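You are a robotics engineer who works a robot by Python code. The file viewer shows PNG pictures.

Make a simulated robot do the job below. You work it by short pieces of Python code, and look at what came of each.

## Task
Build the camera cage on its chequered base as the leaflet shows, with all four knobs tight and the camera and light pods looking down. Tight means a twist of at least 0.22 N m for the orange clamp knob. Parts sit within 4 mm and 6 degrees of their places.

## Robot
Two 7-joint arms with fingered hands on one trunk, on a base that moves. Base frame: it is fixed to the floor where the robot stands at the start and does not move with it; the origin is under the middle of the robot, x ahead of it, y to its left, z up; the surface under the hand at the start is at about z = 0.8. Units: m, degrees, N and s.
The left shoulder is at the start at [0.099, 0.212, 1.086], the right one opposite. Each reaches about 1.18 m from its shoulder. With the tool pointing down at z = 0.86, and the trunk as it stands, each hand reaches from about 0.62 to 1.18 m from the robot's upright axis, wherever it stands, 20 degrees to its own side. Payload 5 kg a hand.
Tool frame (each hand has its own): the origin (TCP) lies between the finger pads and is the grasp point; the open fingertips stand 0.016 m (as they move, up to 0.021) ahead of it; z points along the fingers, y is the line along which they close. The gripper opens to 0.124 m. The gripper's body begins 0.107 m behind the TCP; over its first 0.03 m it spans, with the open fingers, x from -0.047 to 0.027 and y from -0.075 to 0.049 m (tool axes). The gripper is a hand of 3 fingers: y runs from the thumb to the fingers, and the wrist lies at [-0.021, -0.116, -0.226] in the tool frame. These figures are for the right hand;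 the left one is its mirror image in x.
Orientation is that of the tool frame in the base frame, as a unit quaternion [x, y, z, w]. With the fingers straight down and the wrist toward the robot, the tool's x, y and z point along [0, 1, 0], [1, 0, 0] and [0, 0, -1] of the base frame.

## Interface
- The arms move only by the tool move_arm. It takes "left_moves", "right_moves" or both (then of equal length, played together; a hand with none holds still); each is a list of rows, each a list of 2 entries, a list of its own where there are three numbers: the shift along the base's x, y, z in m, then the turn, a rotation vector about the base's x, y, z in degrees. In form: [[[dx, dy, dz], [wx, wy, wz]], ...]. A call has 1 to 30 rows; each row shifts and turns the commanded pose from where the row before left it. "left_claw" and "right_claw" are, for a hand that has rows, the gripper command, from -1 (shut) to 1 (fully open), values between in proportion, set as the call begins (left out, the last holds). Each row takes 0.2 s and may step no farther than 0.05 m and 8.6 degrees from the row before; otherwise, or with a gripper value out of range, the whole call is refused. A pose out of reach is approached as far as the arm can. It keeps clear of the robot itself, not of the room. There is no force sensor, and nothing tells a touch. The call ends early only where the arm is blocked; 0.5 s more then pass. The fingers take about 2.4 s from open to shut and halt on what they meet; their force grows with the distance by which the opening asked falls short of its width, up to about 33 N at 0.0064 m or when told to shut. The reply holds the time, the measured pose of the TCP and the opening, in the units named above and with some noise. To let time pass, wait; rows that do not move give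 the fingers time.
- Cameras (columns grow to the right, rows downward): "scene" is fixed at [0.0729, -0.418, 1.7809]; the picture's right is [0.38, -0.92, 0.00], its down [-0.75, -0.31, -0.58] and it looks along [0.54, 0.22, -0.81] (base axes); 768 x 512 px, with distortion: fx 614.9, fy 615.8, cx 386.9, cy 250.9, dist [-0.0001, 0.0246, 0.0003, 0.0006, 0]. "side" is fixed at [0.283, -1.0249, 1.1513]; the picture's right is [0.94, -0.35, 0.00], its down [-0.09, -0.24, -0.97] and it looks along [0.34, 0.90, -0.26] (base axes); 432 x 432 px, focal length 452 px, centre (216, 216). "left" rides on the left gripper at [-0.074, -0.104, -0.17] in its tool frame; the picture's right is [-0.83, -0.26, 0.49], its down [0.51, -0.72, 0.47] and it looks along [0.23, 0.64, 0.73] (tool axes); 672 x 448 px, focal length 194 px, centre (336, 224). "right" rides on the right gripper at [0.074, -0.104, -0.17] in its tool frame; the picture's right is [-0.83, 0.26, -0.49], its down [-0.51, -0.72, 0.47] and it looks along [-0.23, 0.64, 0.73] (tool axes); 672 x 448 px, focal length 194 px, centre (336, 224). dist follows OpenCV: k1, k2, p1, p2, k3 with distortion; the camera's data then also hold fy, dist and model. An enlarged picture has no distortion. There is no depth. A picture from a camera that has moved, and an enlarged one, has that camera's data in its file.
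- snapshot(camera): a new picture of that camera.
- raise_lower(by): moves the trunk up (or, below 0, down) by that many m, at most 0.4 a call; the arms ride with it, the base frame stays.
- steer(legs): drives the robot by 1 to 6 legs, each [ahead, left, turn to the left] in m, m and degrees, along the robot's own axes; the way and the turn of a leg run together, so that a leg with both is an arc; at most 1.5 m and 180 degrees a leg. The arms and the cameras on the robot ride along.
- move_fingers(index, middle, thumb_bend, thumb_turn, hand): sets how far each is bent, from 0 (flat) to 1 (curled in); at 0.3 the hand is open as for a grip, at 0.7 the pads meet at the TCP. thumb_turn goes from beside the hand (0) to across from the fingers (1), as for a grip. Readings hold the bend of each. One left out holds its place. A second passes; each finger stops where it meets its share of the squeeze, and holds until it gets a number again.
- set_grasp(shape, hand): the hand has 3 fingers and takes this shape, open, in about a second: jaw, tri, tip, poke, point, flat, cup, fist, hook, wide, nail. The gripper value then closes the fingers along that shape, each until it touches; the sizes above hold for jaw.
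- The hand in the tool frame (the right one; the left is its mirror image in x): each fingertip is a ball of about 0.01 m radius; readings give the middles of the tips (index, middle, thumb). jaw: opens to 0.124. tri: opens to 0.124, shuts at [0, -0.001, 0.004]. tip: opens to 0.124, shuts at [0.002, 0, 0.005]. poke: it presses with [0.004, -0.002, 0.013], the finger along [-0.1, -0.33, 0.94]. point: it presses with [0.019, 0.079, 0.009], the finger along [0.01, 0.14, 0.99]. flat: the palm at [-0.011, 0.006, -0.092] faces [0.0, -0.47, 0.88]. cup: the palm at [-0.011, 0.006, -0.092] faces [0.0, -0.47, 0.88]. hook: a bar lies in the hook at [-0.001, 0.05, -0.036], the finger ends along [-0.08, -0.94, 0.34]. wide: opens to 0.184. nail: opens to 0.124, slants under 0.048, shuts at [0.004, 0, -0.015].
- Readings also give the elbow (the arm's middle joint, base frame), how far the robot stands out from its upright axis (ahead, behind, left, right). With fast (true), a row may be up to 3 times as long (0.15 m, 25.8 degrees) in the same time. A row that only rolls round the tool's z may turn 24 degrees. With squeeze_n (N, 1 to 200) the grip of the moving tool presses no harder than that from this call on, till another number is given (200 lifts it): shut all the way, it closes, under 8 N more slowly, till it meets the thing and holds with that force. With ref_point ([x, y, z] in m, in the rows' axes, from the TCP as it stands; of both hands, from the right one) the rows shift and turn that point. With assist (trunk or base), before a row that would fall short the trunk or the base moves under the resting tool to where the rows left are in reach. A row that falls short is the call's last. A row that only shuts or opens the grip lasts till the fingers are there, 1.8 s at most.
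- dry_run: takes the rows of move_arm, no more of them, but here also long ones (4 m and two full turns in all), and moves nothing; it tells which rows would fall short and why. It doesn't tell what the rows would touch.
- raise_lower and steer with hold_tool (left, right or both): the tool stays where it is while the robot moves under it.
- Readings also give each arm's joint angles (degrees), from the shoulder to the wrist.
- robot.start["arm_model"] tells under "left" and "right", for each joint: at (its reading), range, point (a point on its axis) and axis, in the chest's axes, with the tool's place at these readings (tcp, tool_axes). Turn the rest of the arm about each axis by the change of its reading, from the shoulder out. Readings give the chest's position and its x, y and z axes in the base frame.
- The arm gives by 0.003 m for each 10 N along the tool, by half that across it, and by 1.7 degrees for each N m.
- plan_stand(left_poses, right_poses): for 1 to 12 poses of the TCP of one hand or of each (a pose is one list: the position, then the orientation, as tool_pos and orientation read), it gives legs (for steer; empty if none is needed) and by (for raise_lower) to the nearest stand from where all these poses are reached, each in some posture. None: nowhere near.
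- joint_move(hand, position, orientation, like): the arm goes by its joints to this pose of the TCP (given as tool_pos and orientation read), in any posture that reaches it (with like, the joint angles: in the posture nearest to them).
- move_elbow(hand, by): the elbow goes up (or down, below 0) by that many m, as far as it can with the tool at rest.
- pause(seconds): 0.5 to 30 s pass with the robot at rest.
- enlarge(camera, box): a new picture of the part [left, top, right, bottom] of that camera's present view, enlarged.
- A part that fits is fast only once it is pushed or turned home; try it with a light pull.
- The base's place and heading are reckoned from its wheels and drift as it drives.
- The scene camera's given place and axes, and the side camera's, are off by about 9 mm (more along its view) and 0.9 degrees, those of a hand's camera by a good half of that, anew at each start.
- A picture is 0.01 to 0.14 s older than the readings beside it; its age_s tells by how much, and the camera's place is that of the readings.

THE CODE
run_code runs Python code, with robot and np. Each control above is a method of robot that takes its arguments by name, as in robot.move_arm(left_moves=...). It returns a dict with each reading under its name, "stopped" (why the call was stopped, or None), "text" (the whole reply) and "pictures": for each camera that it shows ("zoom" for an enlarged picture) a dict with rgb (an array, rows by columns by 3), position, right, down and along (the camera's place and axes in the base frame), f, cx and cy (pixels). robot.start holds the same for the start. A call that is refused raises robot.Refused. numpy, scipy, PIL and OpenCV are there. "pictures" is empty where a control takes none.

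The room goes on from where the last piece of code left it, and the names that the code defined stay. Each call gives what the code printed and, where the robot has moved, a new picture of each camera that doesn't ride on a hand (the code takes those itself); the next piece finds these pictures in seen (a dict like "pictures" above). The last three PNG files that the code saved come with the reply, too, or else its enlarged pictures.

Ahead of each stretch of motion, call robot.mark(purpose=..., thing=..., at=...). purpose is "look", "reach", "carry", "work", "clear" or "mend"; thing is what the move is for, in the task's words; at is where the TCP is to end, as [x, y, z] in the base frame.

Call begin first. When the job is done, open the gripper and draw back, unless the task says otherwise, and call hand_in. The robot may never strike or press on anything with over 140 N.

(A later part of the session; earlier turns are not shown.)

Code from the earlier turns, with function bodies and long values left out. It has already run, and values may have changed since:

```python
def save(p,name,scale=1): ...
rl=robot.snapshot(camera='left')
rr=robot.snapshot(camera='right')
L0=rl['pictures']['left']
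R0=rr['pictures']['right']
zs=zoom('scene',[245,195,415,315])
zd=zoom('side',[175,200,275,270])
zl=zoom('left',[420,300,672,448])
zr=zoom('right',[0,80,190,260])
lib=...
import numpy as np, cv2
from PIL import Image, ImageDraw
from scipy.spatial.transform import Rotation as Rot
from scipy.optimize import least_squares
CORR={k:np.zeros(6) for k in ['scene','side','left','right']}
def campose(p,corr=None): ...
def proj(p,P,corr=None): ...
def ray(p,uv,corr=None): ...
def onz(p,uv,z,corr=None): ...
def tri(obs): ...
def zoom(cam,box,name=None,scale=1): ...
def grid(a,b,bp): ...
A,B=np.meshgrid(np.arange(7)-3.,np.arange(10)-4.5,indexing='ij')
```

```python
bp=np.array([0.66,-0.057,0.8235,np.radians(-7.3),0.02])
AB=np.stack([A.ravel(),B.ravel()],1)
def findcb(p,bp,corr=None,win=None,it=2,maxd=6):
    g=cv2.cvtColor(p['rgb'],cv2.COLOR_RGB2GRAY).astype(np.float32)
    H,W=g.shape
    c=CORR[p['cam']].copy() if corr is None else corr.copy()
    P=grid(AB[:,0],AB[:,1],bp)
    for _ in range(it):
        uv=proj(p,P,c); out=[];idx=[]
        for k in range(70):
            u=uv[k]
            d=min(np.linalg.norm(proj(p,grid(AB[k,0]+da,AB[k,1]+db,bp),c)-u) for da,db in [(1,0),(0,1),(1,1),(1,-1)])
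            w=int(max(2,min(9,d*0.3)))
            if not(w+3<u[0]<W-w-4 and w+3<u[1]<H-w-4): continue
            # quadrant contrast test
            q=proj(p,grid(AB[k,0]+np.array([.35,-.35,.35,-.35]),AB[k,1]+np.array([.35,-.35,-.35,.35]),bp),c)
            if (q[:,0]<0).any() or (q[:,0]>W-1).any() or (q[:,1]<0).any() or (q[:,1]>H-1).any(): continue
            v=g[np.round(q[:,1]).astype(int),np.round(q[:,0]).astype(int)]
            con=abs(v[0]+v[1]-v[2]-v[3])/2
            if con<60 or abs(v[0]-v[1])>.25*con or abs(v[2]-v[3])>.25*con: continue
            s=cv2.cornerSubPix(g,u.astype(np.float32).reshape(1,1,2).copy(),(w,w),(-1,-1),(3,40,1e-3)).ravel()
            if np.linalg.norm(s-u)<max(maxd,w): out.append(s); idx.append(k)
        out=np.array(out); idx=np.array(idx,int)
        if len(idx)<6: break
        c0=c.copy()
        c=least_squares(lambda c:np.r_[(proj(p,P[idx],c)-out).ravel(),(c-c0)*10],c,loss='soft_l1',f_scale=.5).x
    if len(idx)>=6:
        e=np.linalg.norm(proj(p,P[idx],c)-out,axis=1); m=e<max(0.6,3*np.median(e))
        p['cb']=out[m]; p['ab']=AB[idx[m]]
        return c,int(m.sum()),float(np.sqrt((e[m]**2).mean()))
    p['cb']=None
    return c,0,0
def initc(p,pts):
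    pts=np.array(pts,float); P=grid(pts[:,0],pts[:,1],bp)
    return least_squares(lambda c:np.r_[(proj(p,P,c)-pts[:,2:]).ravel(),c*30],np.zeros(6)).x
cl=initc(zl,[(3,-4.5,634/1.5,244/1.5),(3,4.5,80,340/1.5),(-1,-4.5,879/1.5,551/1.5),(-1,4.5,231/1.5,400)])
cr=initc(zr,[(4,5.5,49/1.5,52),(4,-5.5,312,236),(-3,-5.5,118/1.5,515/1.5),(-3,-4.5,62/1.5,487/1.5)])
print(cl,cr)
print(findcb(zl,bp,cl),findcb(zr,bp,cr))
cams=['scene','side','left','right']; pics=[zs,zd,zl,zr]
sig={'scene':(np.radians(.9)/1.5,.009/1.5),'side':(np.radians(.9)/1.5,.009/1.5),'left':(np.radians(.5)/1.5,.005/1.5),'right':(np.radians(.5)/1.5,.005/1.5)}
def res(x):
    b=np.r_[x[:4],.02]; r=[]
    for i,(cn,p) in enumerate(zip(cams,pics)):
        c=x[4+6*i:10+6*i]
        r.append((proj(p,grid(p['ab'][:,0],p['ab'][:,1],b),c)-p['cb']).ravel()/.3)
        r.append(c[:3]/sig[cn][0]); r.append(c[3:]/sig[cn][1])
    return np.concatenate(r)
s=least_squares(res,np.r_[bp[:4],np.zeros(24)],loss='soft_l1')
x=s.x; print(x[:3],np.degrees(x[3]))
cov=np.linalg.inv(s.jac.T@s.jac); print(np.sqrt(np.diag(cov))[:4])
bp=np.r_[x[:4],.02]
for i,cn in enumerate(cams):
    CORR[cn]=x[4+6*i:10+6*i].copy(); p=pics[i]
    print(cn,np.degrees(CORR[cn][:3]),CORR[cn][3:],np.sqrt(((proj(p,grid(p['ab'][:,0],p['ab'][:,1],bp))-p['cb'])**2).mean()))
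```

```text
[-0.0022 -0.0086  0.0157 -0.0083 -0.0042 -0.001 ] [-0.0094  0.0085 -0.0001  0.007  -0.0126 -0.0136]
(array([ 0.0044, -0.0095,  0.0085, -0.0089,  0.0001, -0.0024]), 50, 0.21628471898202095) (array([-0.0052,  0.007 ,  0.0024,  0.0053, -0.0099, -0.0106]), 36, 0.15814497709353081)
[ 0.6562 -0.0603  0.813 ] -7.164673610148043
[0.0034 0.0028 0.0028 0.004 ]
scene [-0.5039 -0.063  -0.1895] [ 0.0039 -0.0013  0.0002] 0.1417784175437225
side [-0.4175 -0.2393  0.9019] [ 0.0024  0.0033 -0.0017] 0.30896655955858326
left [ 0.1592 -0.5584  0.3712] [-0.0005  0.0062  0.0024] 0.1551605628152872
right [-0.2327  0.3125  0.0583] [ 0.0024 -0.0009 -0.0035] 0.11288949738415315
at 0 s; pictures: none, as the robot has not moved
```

```python
def zat(cam,P,w,name=None,scale=1,ref=None):
    """enlarge round world point P, w = width in px of the full picture"""
    if ref is None:
        ref=robot.start['pictures'][cam] if cam in('scene','side') else robot.snapshot(camera=cam)['pictures'][cam]
    ref=dict(ref); ref['cam']=cam
    H,W=ref['rgb'].shape[:2]; u,v=proj(ref,P); h=w*H/W
    l=min(max(u-w/2,0),W-w); t=min(max(v-h/2,0),H-h)
    return zoom(cam,[l,t,l+w,t+h],name,scale)
def b2w(P):
    P=np.asarray(P,float); c,s=np.cos(bp[3]),np.sin(bp[3])
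    return np.stack([bp[0]+c*P[...,0]-s*P[...,1],bp[1]+s*P[...,0]+c*P[...,1],bp[2]+P[...,2]],-1)
def w2b(P):
    P=np.asarray(P,float)-bp[:3]; c,s=np.cos(bp[3]),np.sin(bp[3])
    return np.stack([c*P[...,0]+s*P[...,1],-s*P[...,0]+c*P[...,1],P[...,2]],-1)
def show(p,name,scale=2,crop=None,segs=(),pts=(),ticks=True):
    im=Image.fromarray(p['rgb']); W,H=im.size
    crop=crop or (0,0,W,H); l,t,r,b=crop
    im=im.crop(crop).resize((int((r-l)*scale),int((b-t)*scale)),Image.BICUBIC); d=ImageDraw.Draw(im)
    f=lambda u:((u[0]+.5-l)*scale-.5,(u[1]+.5-t)*scale-.5)
    for sg in segs:
        col=sg[2] if len(sg)>2 else (255,0,255)
        d.line([f(proj(p,sg[0])),f(proj(p,sg[1]))],fill=col,width=1)
    for P in pts:
        u=f(proj(p,P)); d.line([u[0]-5,u[1],u[0]+5,u[1]],fill=(0,255,0)); d.line([u[0],u[1]-5,u[0],u[1]+5],fill=(0,255,0))
    if name: im.save(name)
    return im
def ortho(p,org,ex,ey,w,h,res=0.0002,gridstep=0.01):
    """view of plane: picture right=ex, picture up=ey, centre org"""
    nx,ny=int(w/res),int(h/res)
    X,Y=np.meshgrid((np.arange(nx)-nx/2+.5)*res,-(np.arange(ny)-ny/2+.5)*res)
    P=np.asarray(org)+X[...,None]*np.asarray(ex)+Y[...,None]*np.asarray(ey)
    uv=proj(p,P).astype(np.float32)
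    im=cv2.remap(p['rgb'],uv[...,0],uv[...,1],cv2.INTER_CUBIC)
    im=Image.fromarray(im)
    if gridstep:
        d=ImageDraw.Draw(im)
        for i in range(-int(w/2/gridstep),int(w/2/gridstep)+1):
            for j in range(-int(h/2/gridstep),int(h/2/gridstep)+1):
                u=nx/2+i*gridstep/res-.5; v=ny/2-j*gridstep/res-.5; k=6 if i==0 and j==0 else 2
                d.line([u-k,v,u+k,v],fill=(0,255,0)); d.line([u,v-k,u,v+k],fill=(0,255,0))
    return im
def tile(ims,name,cols=2):
    w=max(i.width for i in ims); h=max(i.height for i in ims); rows=(len(ims)+cols-1)//cols
    T=Image.new('RGB',(w*cols,h*rows))
    for k,i in enumerate(ims): T.paste(i,((k%cols)*w,(k//cols)*h))
    T.save(name)
s1=zat('scene',b2w([.09,-.13,.01]),128); d1=zat('side',b2w([.09,-.13,.01]),72)
show(s1,'a.png',4,crop=(260,150,510,360)); show(d1,'b.png',2.5)
```

```text
at 0 s; pictures: a.png, b.png
```

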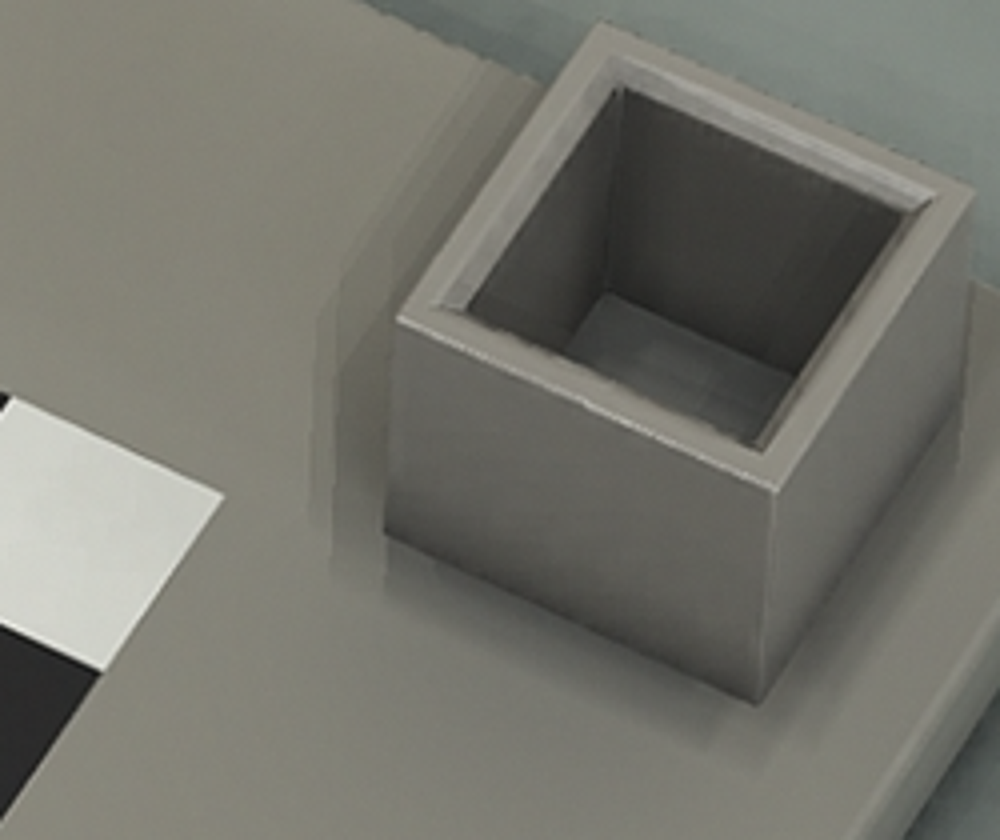

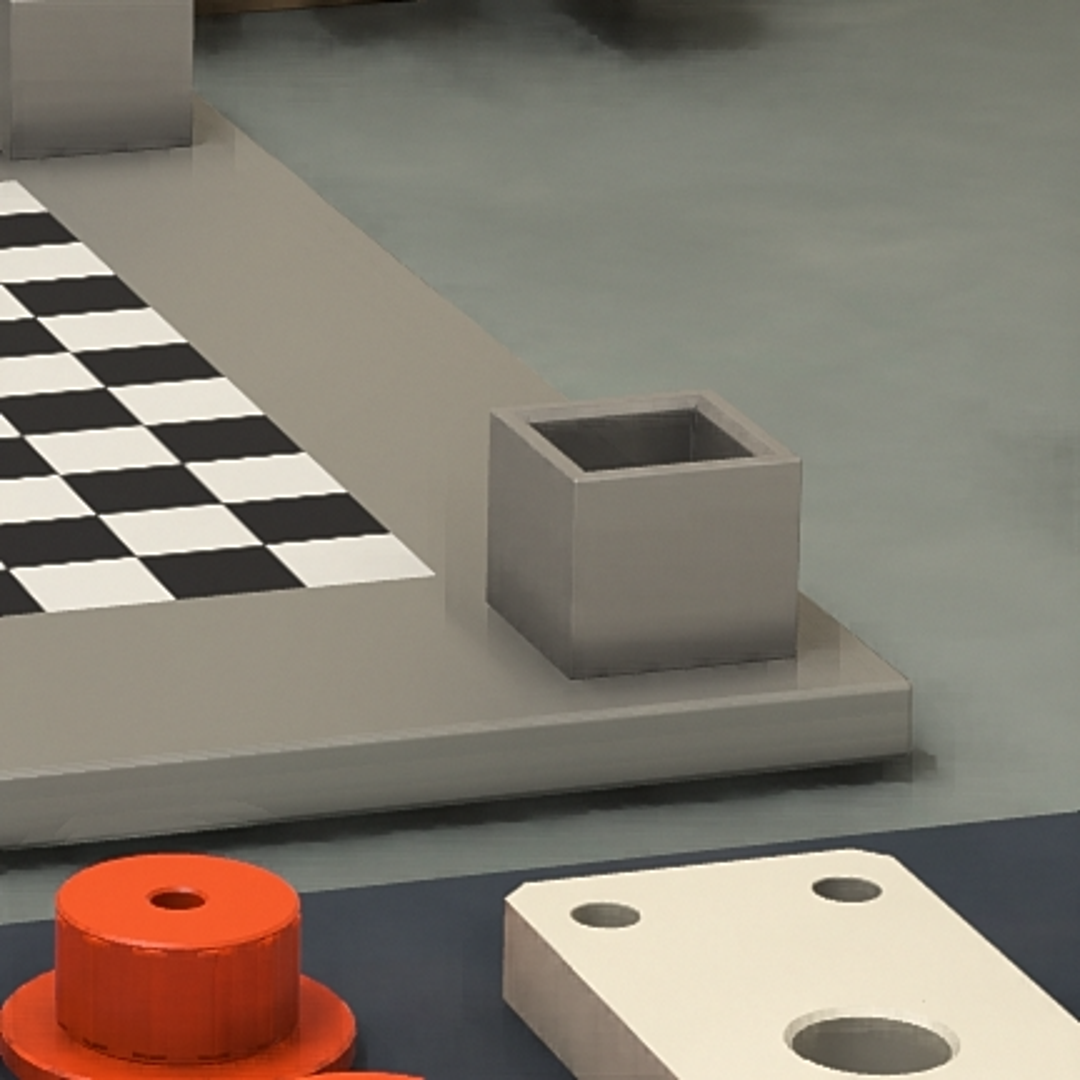

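```python
def px(u,v,scale,crop=(0,0)): return np.array([(u+.5)/scale-.5+crop[0],(v+.5)/scale-.5+crop[1]])
S=lambda u,v:(s1,px(u,v,4,(260,150))); D=lambda u,v:(d1,px(u,v,2.5))
for a,b in [((398,319),(490,411)),((776,490),(577,480)),((975,190),(802,459)),((603,20),(708,391)),((385,531),(486,601)),((758,707),(571,680)),((223,496),(436,575))]:
    X,e=tri([S(*a),D(*b)]); print(w2b(X),np.round(e,4))
for a in [(430,306),(764,455),(938,198),(612,52)]: print('cham',w2b(onz(*S(*a),bp[2]+.03)))
for a in [(469,310),(622,88),(908,213)]: print('in',w2b(onz(*S(*a),bp[2]+.028)))
print('floor',w2b(onz(*S(608,292),bp[2])))
print(w2b(onz(*D(911,683),bp[2])),w2b(onz(*D(911,750),bp[2]-.012)))
s2=zoom('scene',[478,335,606,420]); d2=zoom('side',[205,272,277,344]); d3=zoom('side',[262,280,334,352])
show(s2,'a.png',1.8); show(d2,'b.png',2.5); show(d3,'c.png',2.5)
```

```text
[ 0.0833 -0.1232  0.0292] [0.0001 0.0001]
[ 0.0836 -0.1568  0.0294] [0.0003 0.0003]
[ 0.1174 -0.1568  0.0294] [0.0003 0.0003]
[ 0.1172 -0.1232  0.0293] [0.0001 0.0001]
[ 0.0834 -0.1228 -0.0001] [0. 0.]
[ 0.0835 -0.1568 -0.0004] [0.0002 0.0002]
[ 0.0803 -0.1097 -0.0003] [0.0002 0.0002]
cham [ 0.0851 -0.125   0.03  ]
cham [ 0.0854 -0.1546  0.03  ]
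cham [ 0.1144 -0.1548  0.03  ]
cham [ 0.1143 -0.1256  0.03  ]
in [ 0.0876 -0.1272  0.028 ]
in [ 0.1129 -0.1273  0.028 ]
in [ 0.1133 -0.1529  0.028 ]
floor [ 0.1132 -0.1271  0.    ]
[ 0.1288 -0.1717  0.    ] [ 0.1313 -0.1671 -0.012 ]
at 0 s; pictures: a.png, b.png, c.png
```

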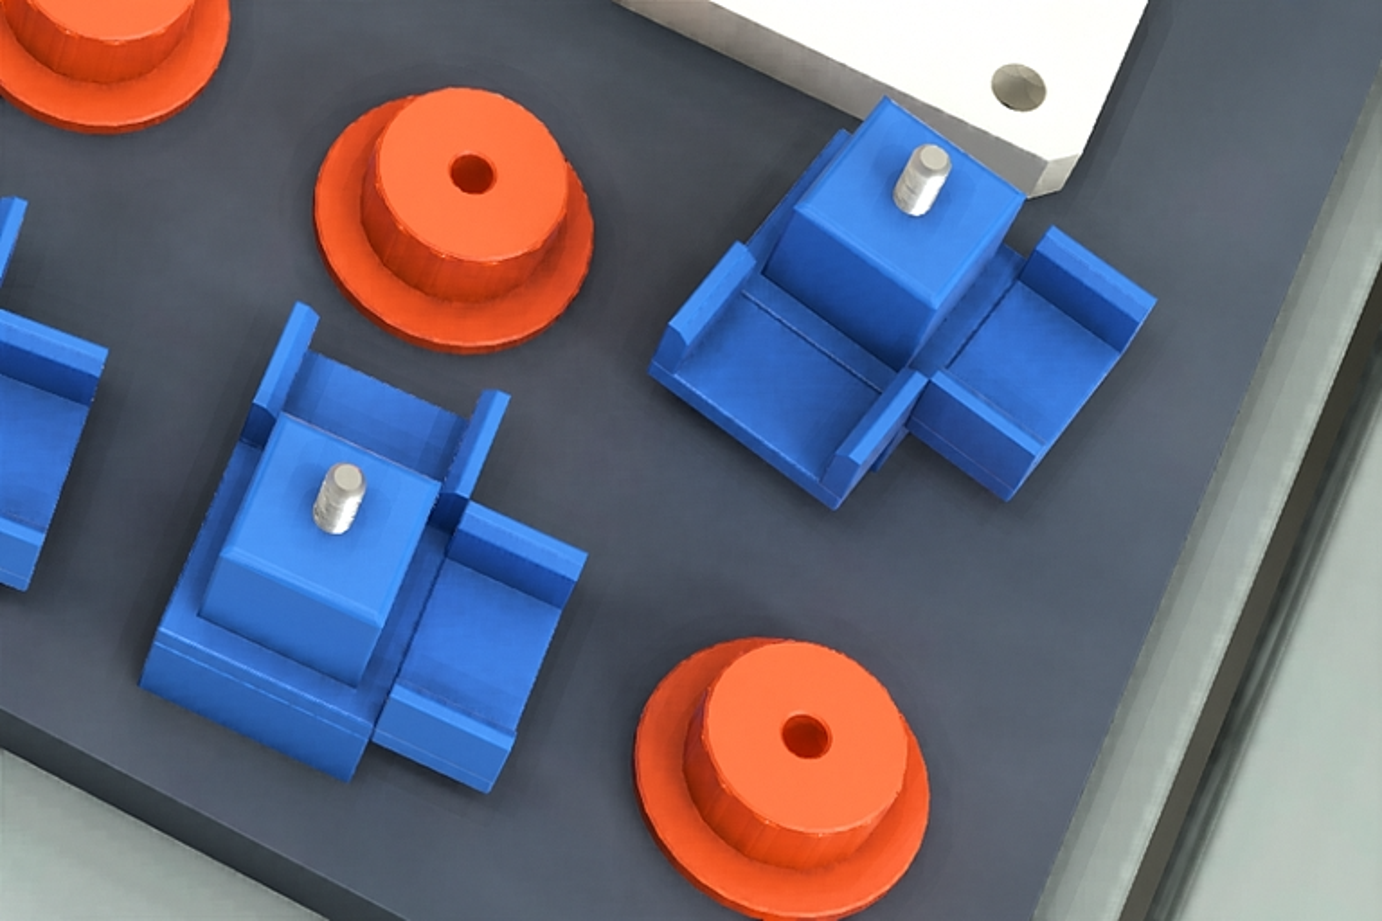

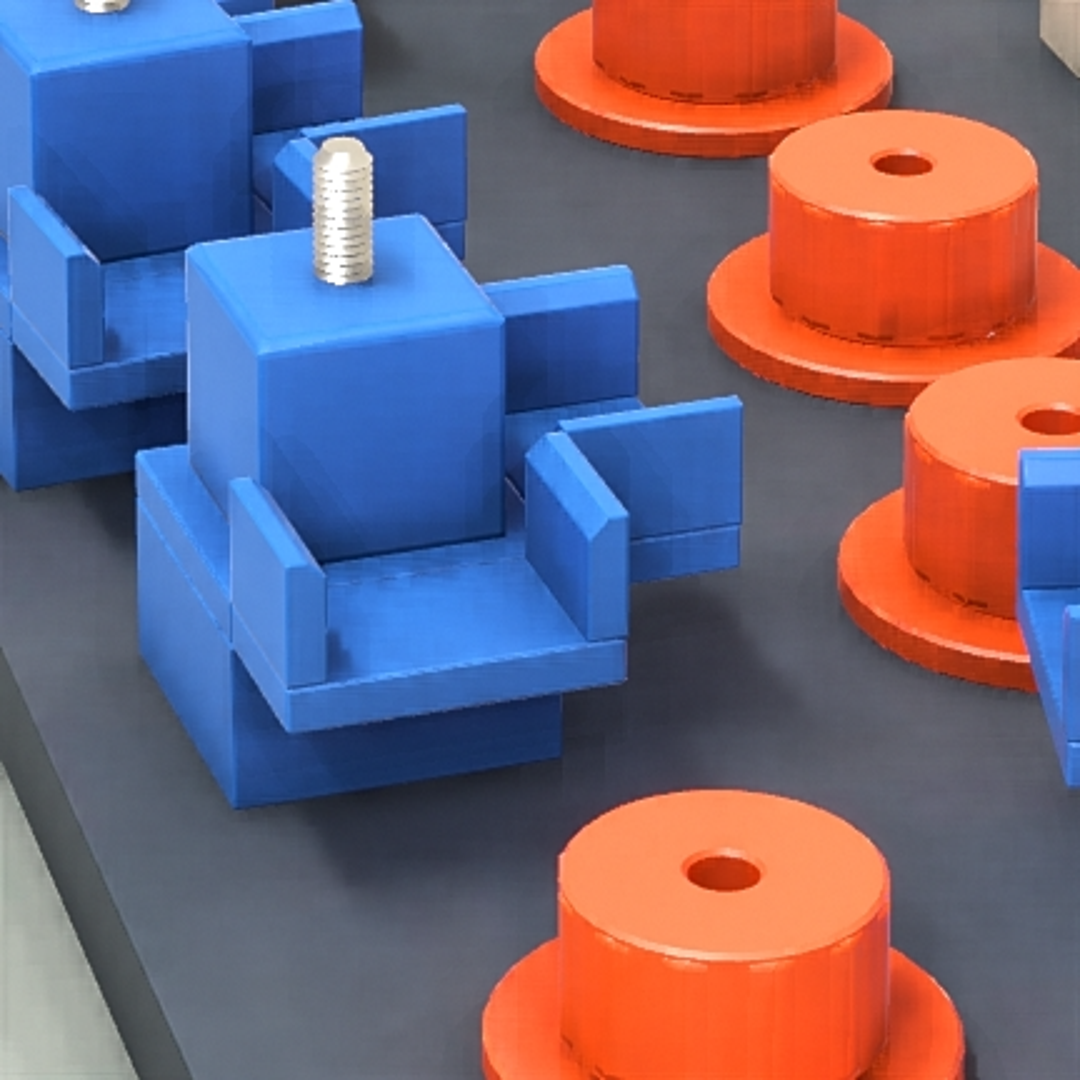

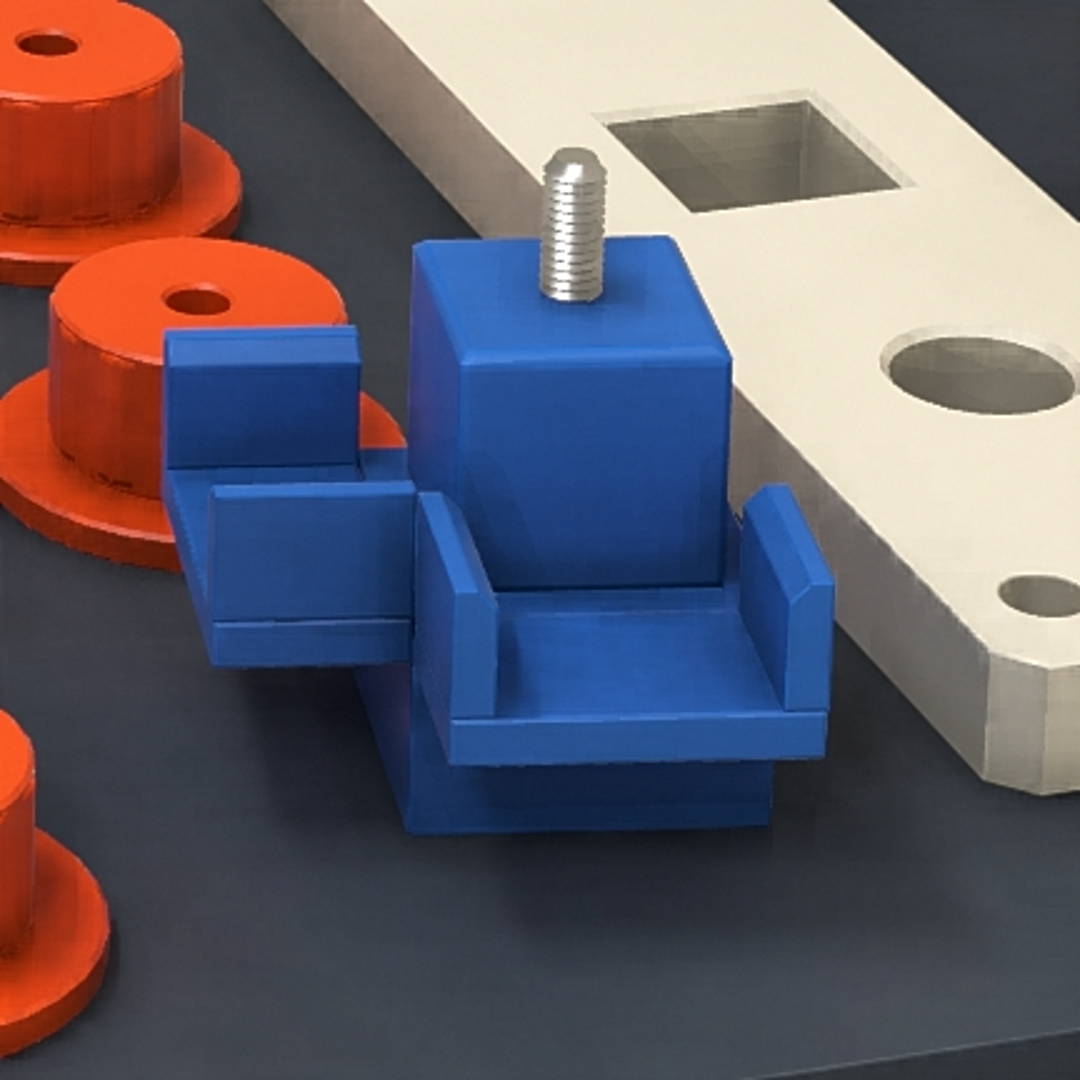

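```python
S=lambda u,v:(s2,px(u,v,1.8)); D=lambda u,v:(d2,px(u,v,2.5)); E=lambda u,v:(d3,px(u,v,2.5))
def T(n,a,b):
    X,e=tri([a,b]); print(n,X,np.round(e[0],4)); return X
print('corner3')
T('stud top',S(345,478),D(343,143)); T('stud base',S(336,515),D(343,272))
T('top -x+y',S(218,556),D(186,252)); T('top -x-y',S(381,627),D(260,354)); T('top +x-y',S(440,487),D(503,320)); T('top+x+y',S(281,414),D(420,215))
T('blk bot -x-y',S(198,614),D(189,471))
T('skirt top -x+y',S(157,630),D(137,452)); T('skirt bot -x+y',S(140,686),D(139,652)); T('skirt bot -x-y',S(349,781),D(234,808))
T('cradle bot',S(488,793),D(289,733)); T('wall top',S(516,734),D(287,570)); T('wall top2',S(588,552),D(628,513)); T('wall top3',S(510,395),D(742,398)); T('wall top4',S(300,302),D(628,265))
print('corner4')
T('stud top',S(932,158),E(574,156)); T('stud base',S(915,198),E(572,290))
T('top -x+y',S(793,208),E(412,245)); T('top -x-y',S(935,308),E(463,363)); T('top +x-y',S(1026,197),E(733,359)); T('top+x+y',S(886,96),E(672,236))
T('c1',S(1008,500),E(449,765)); T('c2',S(1157,301),E(834,585)); T('c3',S(835,510),E(211,666))
print('knobs')
T('k4',S(806,735),D(723,871)); T('k3',S(472,172),E(197,298))
```

```text
corner3
stud top [ 0.5137 -0.4496  0.8736] 0.0003
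stud base [ 0.5136 -0.4504  0.8602] 0.0001
top -x+y [ 0.5019 -0.4363  0.8582] 0.0001
top -x-y [ 0.5003 -0.4614  0.8585] 0.0
top +x-y [ 0.525  -0.4635  0.8584] 0.0002
top+x+y [ 0.5267 -0.4384  0.859 ] 0.0001
blk bot -x-y [ 0.5023 -0.4365  0.8343] 0.0004
skirt top -x+y [ 0.4979 -0.4316  0.8347] 0.0001
skirt bot -x+y [ 0.4979 -0.432   0.8124] 0.0002
skirt bot -x-y [ 0.4955 -0.4657  0.8124] 0.0002
cradle bot [ 0.4941 -0.4844  0.8304] 0.0001
wall top [ 0.4953 -0.4844  0.8479] 0.0013
wall top2 [ 0.5282 -0.487   0.8481] 0.0001
wall top3 [ 0.5482 -0.4697  0.8486] 0.0002
wall top4 [ 0.5509 -0.4361  0.8481] 0.0001
corner4
stud top [ 0.5973 -0.5168  0.8733] 0.0002
stud base [ 0.5974 -0.5173  0.8597] 0.0001
top -x+y [ 0.5894 -0.5008  0.8584] 0.0001
top -x-y [ 0.5815 -0.5245  0.8584] 0.0001
top +x-y [ 0.6051 -0.5331  0.8583] 0.0002
top+x+y [ 0.6131 -0.5094  0.8589] 0.0001
c1 [ 0.5695 -0.5452  0.8303] 0.0002
c2 [ 0.6016 -0.5567  0.8475] 0.0001
c3 [ 0.5578 -0.5212  0.8304] 0.0001
knobs
k4 [ 0.5204 -0.5256  0.8318] 0.0001
k3 [ 0.5907 -0.4551  0.8319] 0.0
at 0 s; pictures: none, as the robot has not moved
```

```python
s3=zoom('scene',[450,240,600,355]); d4=zoom('side',[265,245,395,345]); s4=zoom('scene',[395,298,523,398])
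show(s3,'a.png',1.8); show(d4,'b.png',2.5); show(s4,'c.png',1.8)
```

```text
at 0 s; pictures: a.png, b.png, c.png
```

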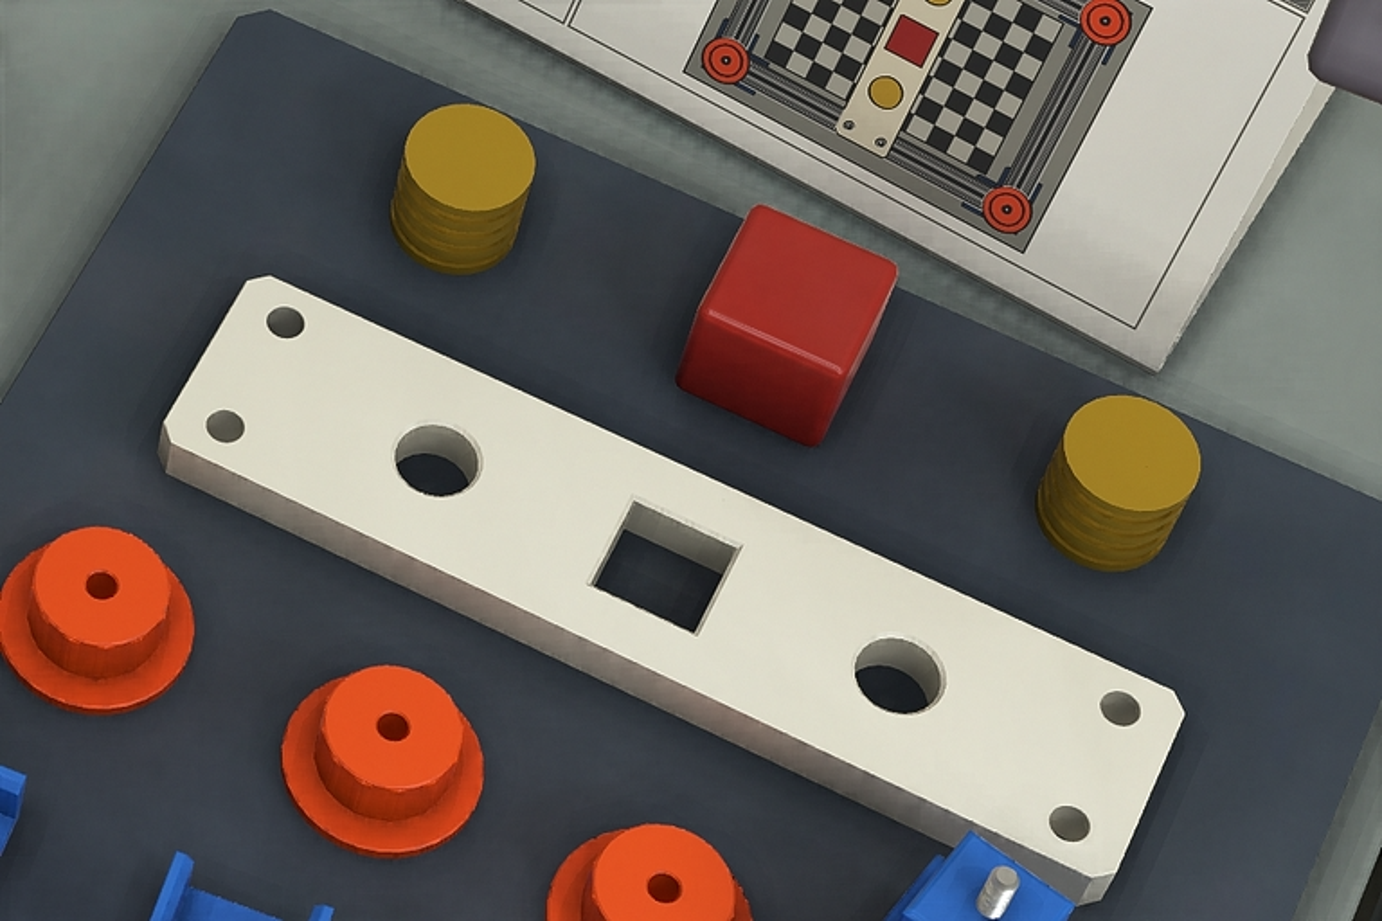

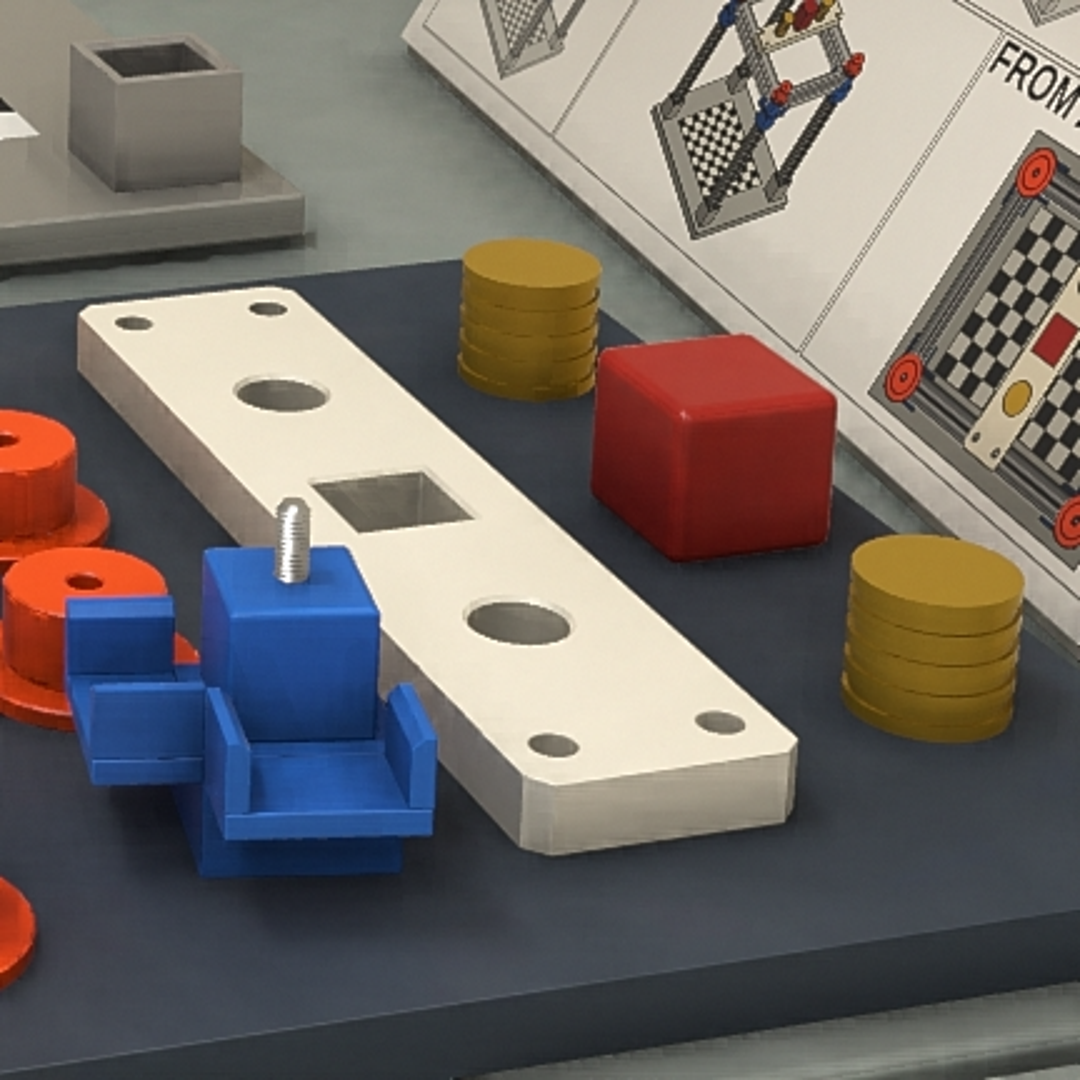

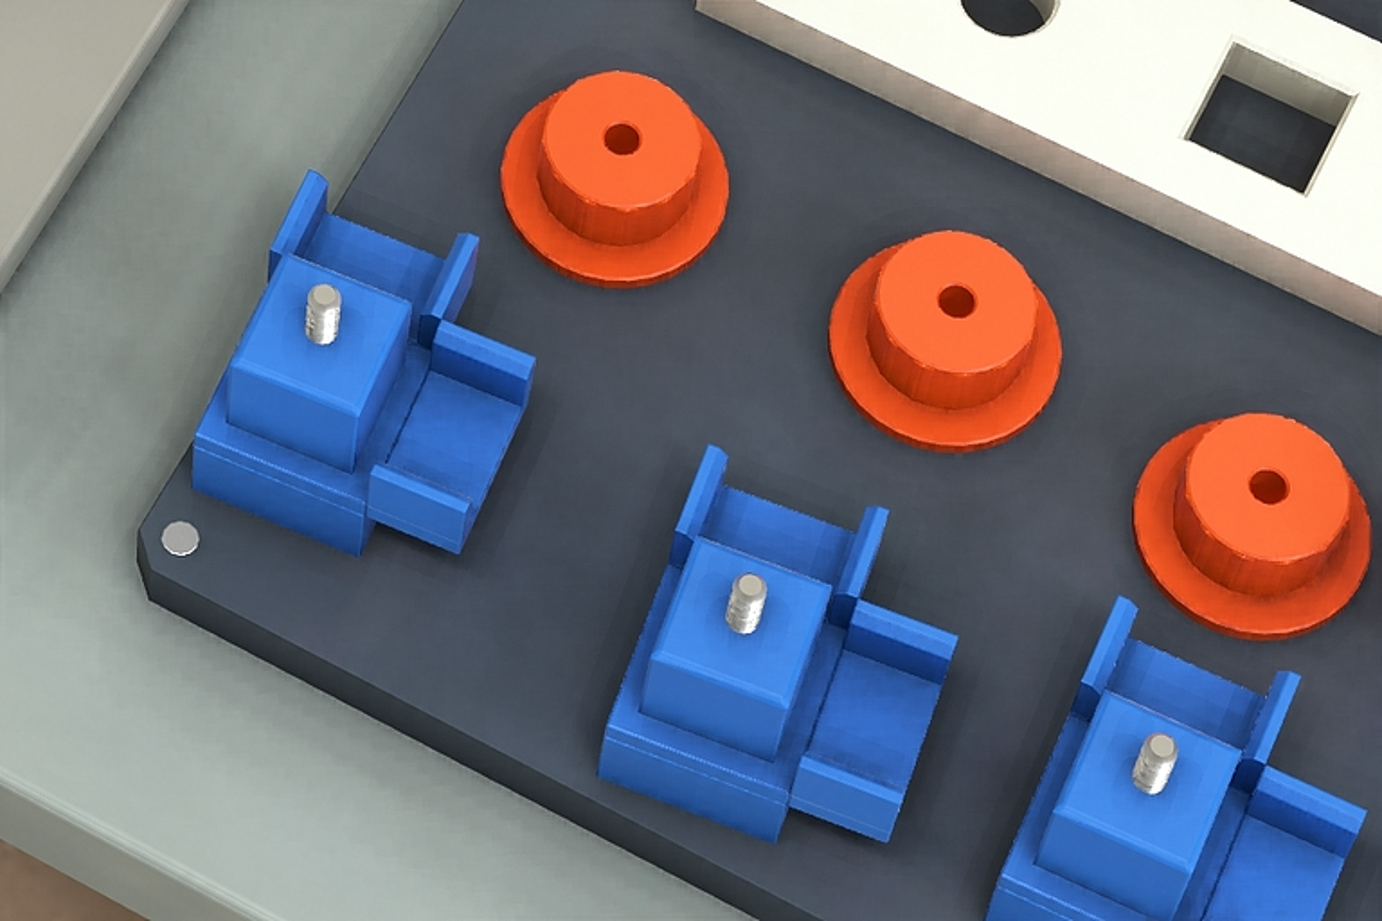

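```python
S=lambda u,v:(s3,px(u,v,1.8)); D=lambda u,v:(d4,px(u,v,2.5)); F=lambda u,v:(s4,px(u,v,1.8))
h=[T('hole',S(*a),D(*b)) for a,b in [((285,322),(268,308)),((225,425),(134,323)),((1120,708),(720,722)),((1069,823),(553,745)),((438,459),(282,393)),((900,674),(520,620))]]
q=[T('sq',S(*a),D(*b)) for a,b in [((634,496),(425,467)),((743,547),(476,518)),((587,584),(308,481))]]
T('plate top corner',S(1184,712),D(798,738)); T('plate bot',S(1100,900),D(553,856)); T('pl',S(270,276),D(290,288))
T('y1',S(470,157),D(531,262)); T('y2',S(1132,453),D(938,570))
T('red',S(757,203),D(750,334));T('red',S(900,267),D(837,400));T('red',S(838,373),D(684,417));T('red',S(697,309),D(596,351));T('redbot',S(815,448),D(675,563))
print('y dia',np.linalg.norm(onz(*S(405,152),.84)-onz(*S(535,162),.84)))
for a in [(622,138),(956,300),(1268,486)]: print('knob',onz(*F(*a),.8319))
print('knob dia',np.linalg.norm(onz(*F(875,292),.8319)-onz(*F(1037,308),.8319)),np.linalg.norm(onz(*F(829,335),.815)-onz(*F(1062,352),.815)))
for a in [(324,296),(749,586),(1160,746)]: print('stud',onz(*F(*a),.8736))
for a in [[(192,487),(360,556),(458,555)],[(598,776),(777,843),(888,843)]]: print(onz(*F(*a[0]),.8124),onz(*F(*a[1]),.8124),onz(*F(*a[2]),.8304))
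s5=zoom('scene',[190,82,330,176]); s6=zoom('scene',[112,145,272,255]); d5=zoom('side',[148,165,228,245]);d6=zoom('side',[218,160,298,240])
show(s5,'a.png',1.8); show(s6,'b.png',1.8); tile([show(d5,None,2,crop=(0,90,432,320)),show(d6,None,2,crop=(0,90,432,320))],'c.png',1)
```

```text
hole [ 0.6989 -0.3371  0.8257] 0.0002
hole [ 0.6672 -0.3331  0.8256] 0.0
hole [ 0.6741 -0.5355  0.8255] 0.0001
hole [ 0.6423 -0.5315  0.8255] 0.0001
hole [ 0.6773 -0.3801  0.8256] 0.0001
hole [ 0.6638 -0.4893  0.8256] 0.0002
sq [ 0.6852 -0.4234  0.8253] 0.0001
sq [ 0.6808 -0.4492  0.8261] 0.0003
sq [ 0.6597 -0.42    0.825 ] 0.0003
plate top corner [ 0.6788 -0.5488  0.8273] 0.0015
plate bot [ 0.635  -0.5434  0.8117] 0.0002
pl [ 0.7089 -0.3301  0.8265] 0.0
y1 [ 0.7499 -0.3638  0.8387] 0.0001
y2 [ 0.7303 -0.5226  0.8385] 0.0003
red [ 0.7592 -0.4284  0.8444] 0.0004
red [ 0.7545 -0.4627  0.8442] 0.0001
red [ 0.7222 -0.4569  0.8435] 0.0004
red [ 0.7255 -0.4232  0.8443] 0.0001
redbot [ 0.7215 -0.4582  0.8127] 0.0002
y dia 0.02987206139266144
knob [ 0.6139 -0.3214  0.8319]
knob [ 0.6052 -0.3907  0.8319]
knob [ 0.5905 -0.455   0.8319]
knob dia 0.030276884300848475 0.044104185060591314
stud [ 0.539  -0.2871  0.8736]
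stud [ 0.5146 -0.3754  0.8736]
stud [ 0.5134 -0.4496  0.8736]
[ 0.5231 -0.2695  0.8124] [ 0.5221 -0.3036  0.8124] [ 0.5209 -0.3222  0.8304]
[ 0.498  -0.3589  0.8124] [ 0.4982 -0.3929  0.8124] [ 0.498  -0.4116  0.8304]
at 0 s; pictures: a.png, b.png, c.png
```

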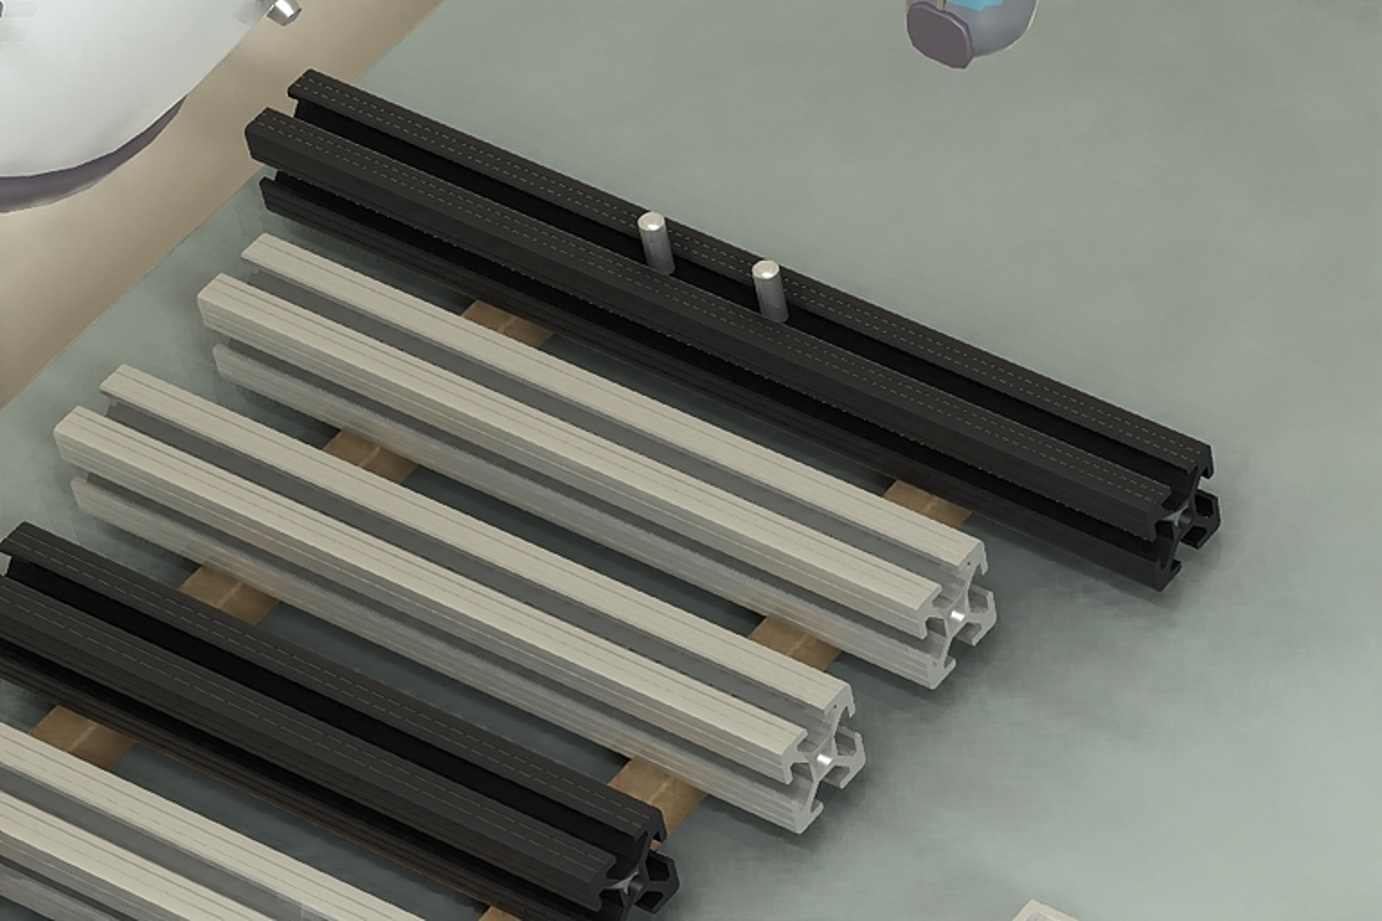

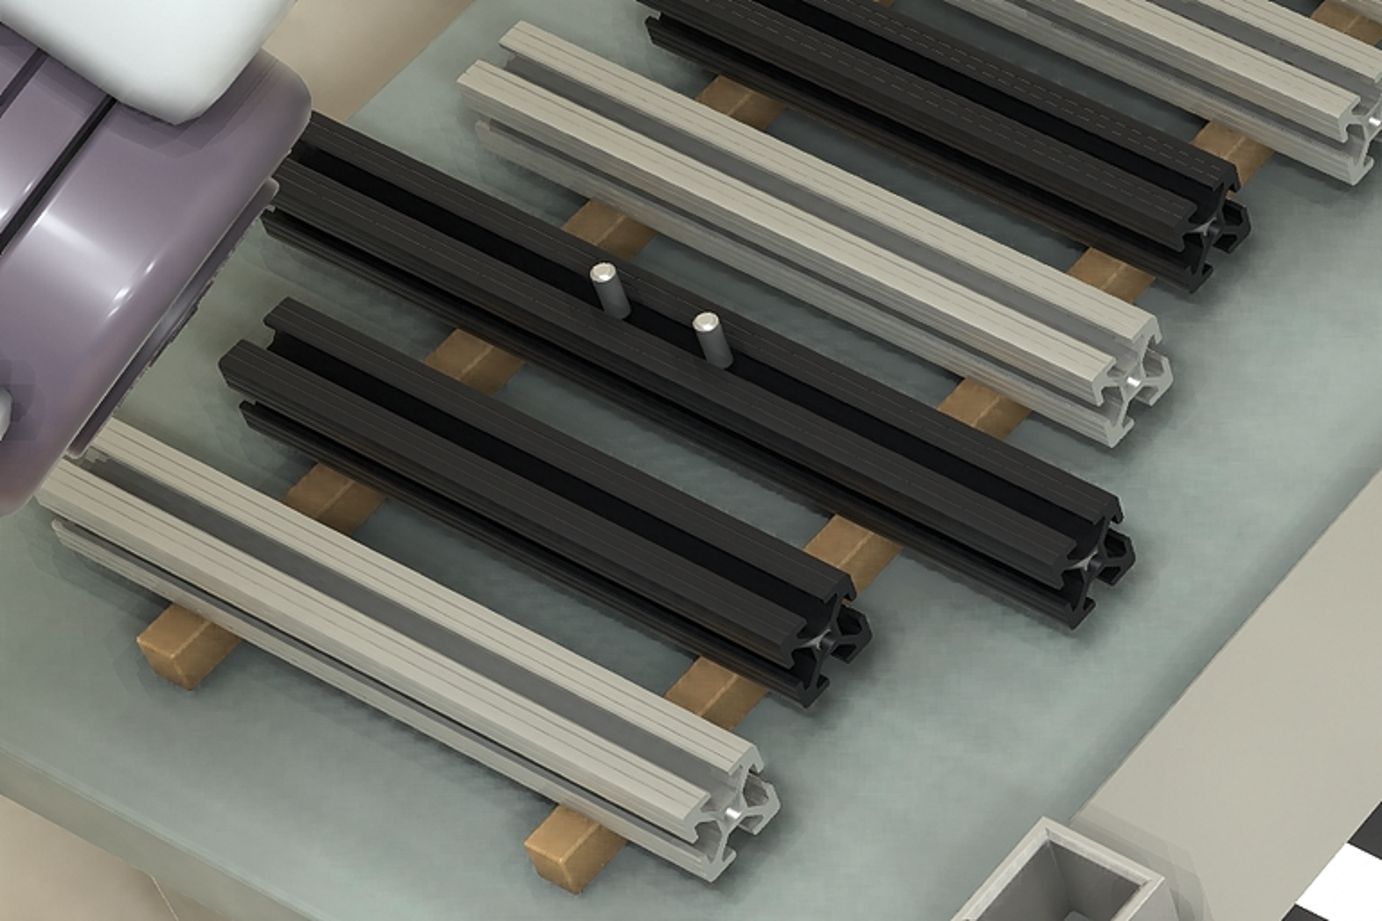

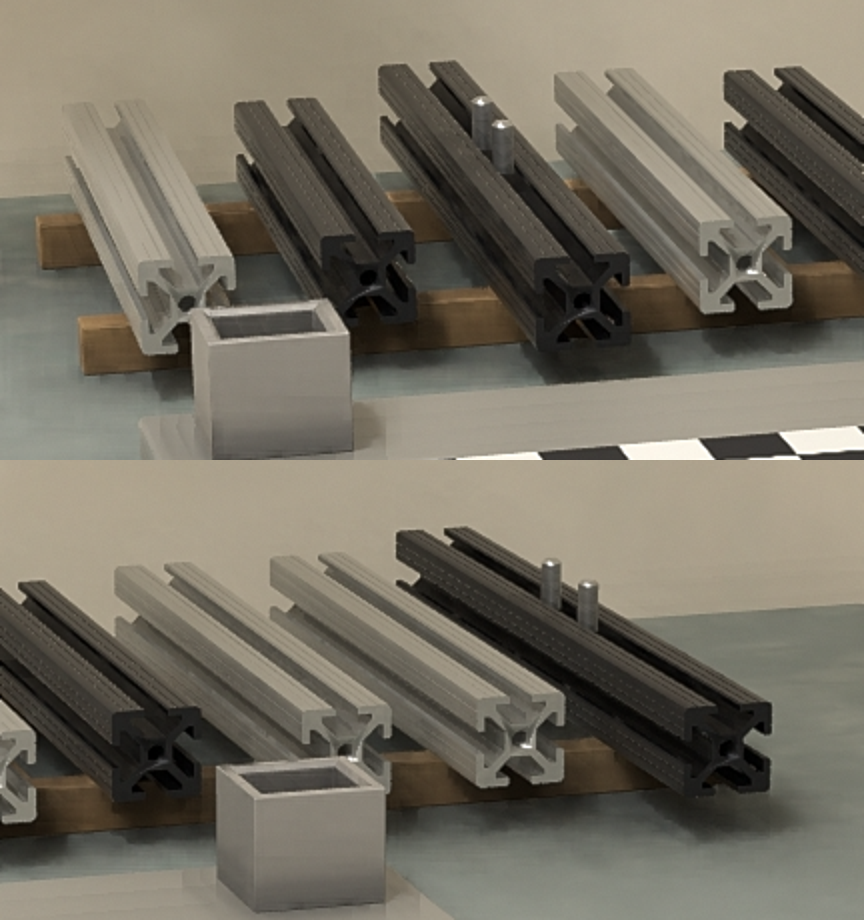

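```python
S=lambda u,v:(s5,px(u,v,1.8)); F=lambda u,v:(s6,px(u,v,1.8)); D=lambda u,v:(d5,px(u,v,2,(0,90))); E=lambda u,v:(d6,px(u,v-460,2,(0,90)))
for n,a,b in [('b0',F(733,814),D(187,303)),('b1',F(826,641),D(368,277)),('b2',F(1089,565),D(582,302)),('b3',F(1133,382),D(745,264)),('b4',S(631,888),E(156,751)),('b5',S(823,763),E(345,753)),('b6',S(957,616),E(518,739)),('b7',S(1183,519),E(727,745)),
  ('p2a',F(602,270),D(481,100)),('p2b',F(707,320),D(502,124)),('p7a',S(651,219),E(551,562)),('p7b',S(766,268),E(588,584)),
  ('b6 top near',S(983,541),E(565,692)),('b6 top near2',S(917,606),E(473,699)),('b6 bot',S(933,690),E(473,789)),('b6 far',S(265,233),E(350,552)),('b6 far2',S(198,295),E(270,559)),('batten',F(565,864),D(80,318)),('batten bot',F(577,893),D(82,374))]:
    T(n,a,b)
```

```text
b0 [0.5763 0.1815 0.8251] 0.0001
b1 [0.6277 0.189  0.8249] 0.0001
b2 [0.6725 0.1444 0.8238] 0.0005
b3 [0.7255 0.1634 0.8243] 0.0001
b4 [0.7765 0.1707 0.8246] 0.0007
b5 [0.8245 0.151  0.8238] 0.0003
b6 [0.8742 0.1448 0.8243] 0.0001
b7 [0.9205 0.1119 0.825 ] 0.0005
p2a [0.6906 0.2852 0.8482] 0.0001
p2b [0.6867 0.253  0.8482] 0.0001
p7a [0.9395 0.2545 0.8474] 0.0001
p7b [0.9354 0.2225 0.8473] 0.0001
b6 top near [0.8872 0.1431 0.8364] 0.0004
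b6 top near2 [0.8621 0.1468 0.8368] 0.0009
b6 bot [0.8621 0.1466 0.8112] 0.0006
b6 far [0.9132 0.3426 0.8357] 0.0008
b6 far2 [0.8881 0.3455 0.8357] 0.0002
batten [0.555  0.2158 0.8148] 0.0003
batten bot [0.5561 0.219  0.7987] 0.0005
at 0 s; pictures: none, as the robot has not moved
```

```python
h1=zoom('side',[255,0,432,177]); h2=zoom('side',[190,0,320,130]); h3=zoom('scene',[230,0,380,100])
def Rq(q): return Rot.from_quat(q).as_matrix()
def tf(pos,q,P): return np.asarray(pos)+np.asarray(P)@Rq(q).T
st=robot.start
show(h1,'a.png',2.5,pts=list(tf(st['right_tool_pos'],st['right_orientation'],st['right_fingertips']+[[0,0,0]])))
lp=list(tf(st['left_tool_pos'],st['left_orientation'],st['left_fingertips']+[[0,0,0]]))
show(h2,'b.png',2.5,pts=lp); show(h3,'c.png',1.5,pts=lp)
```

```text
at 0 s; pictures: a.png, b.png, c.png
```

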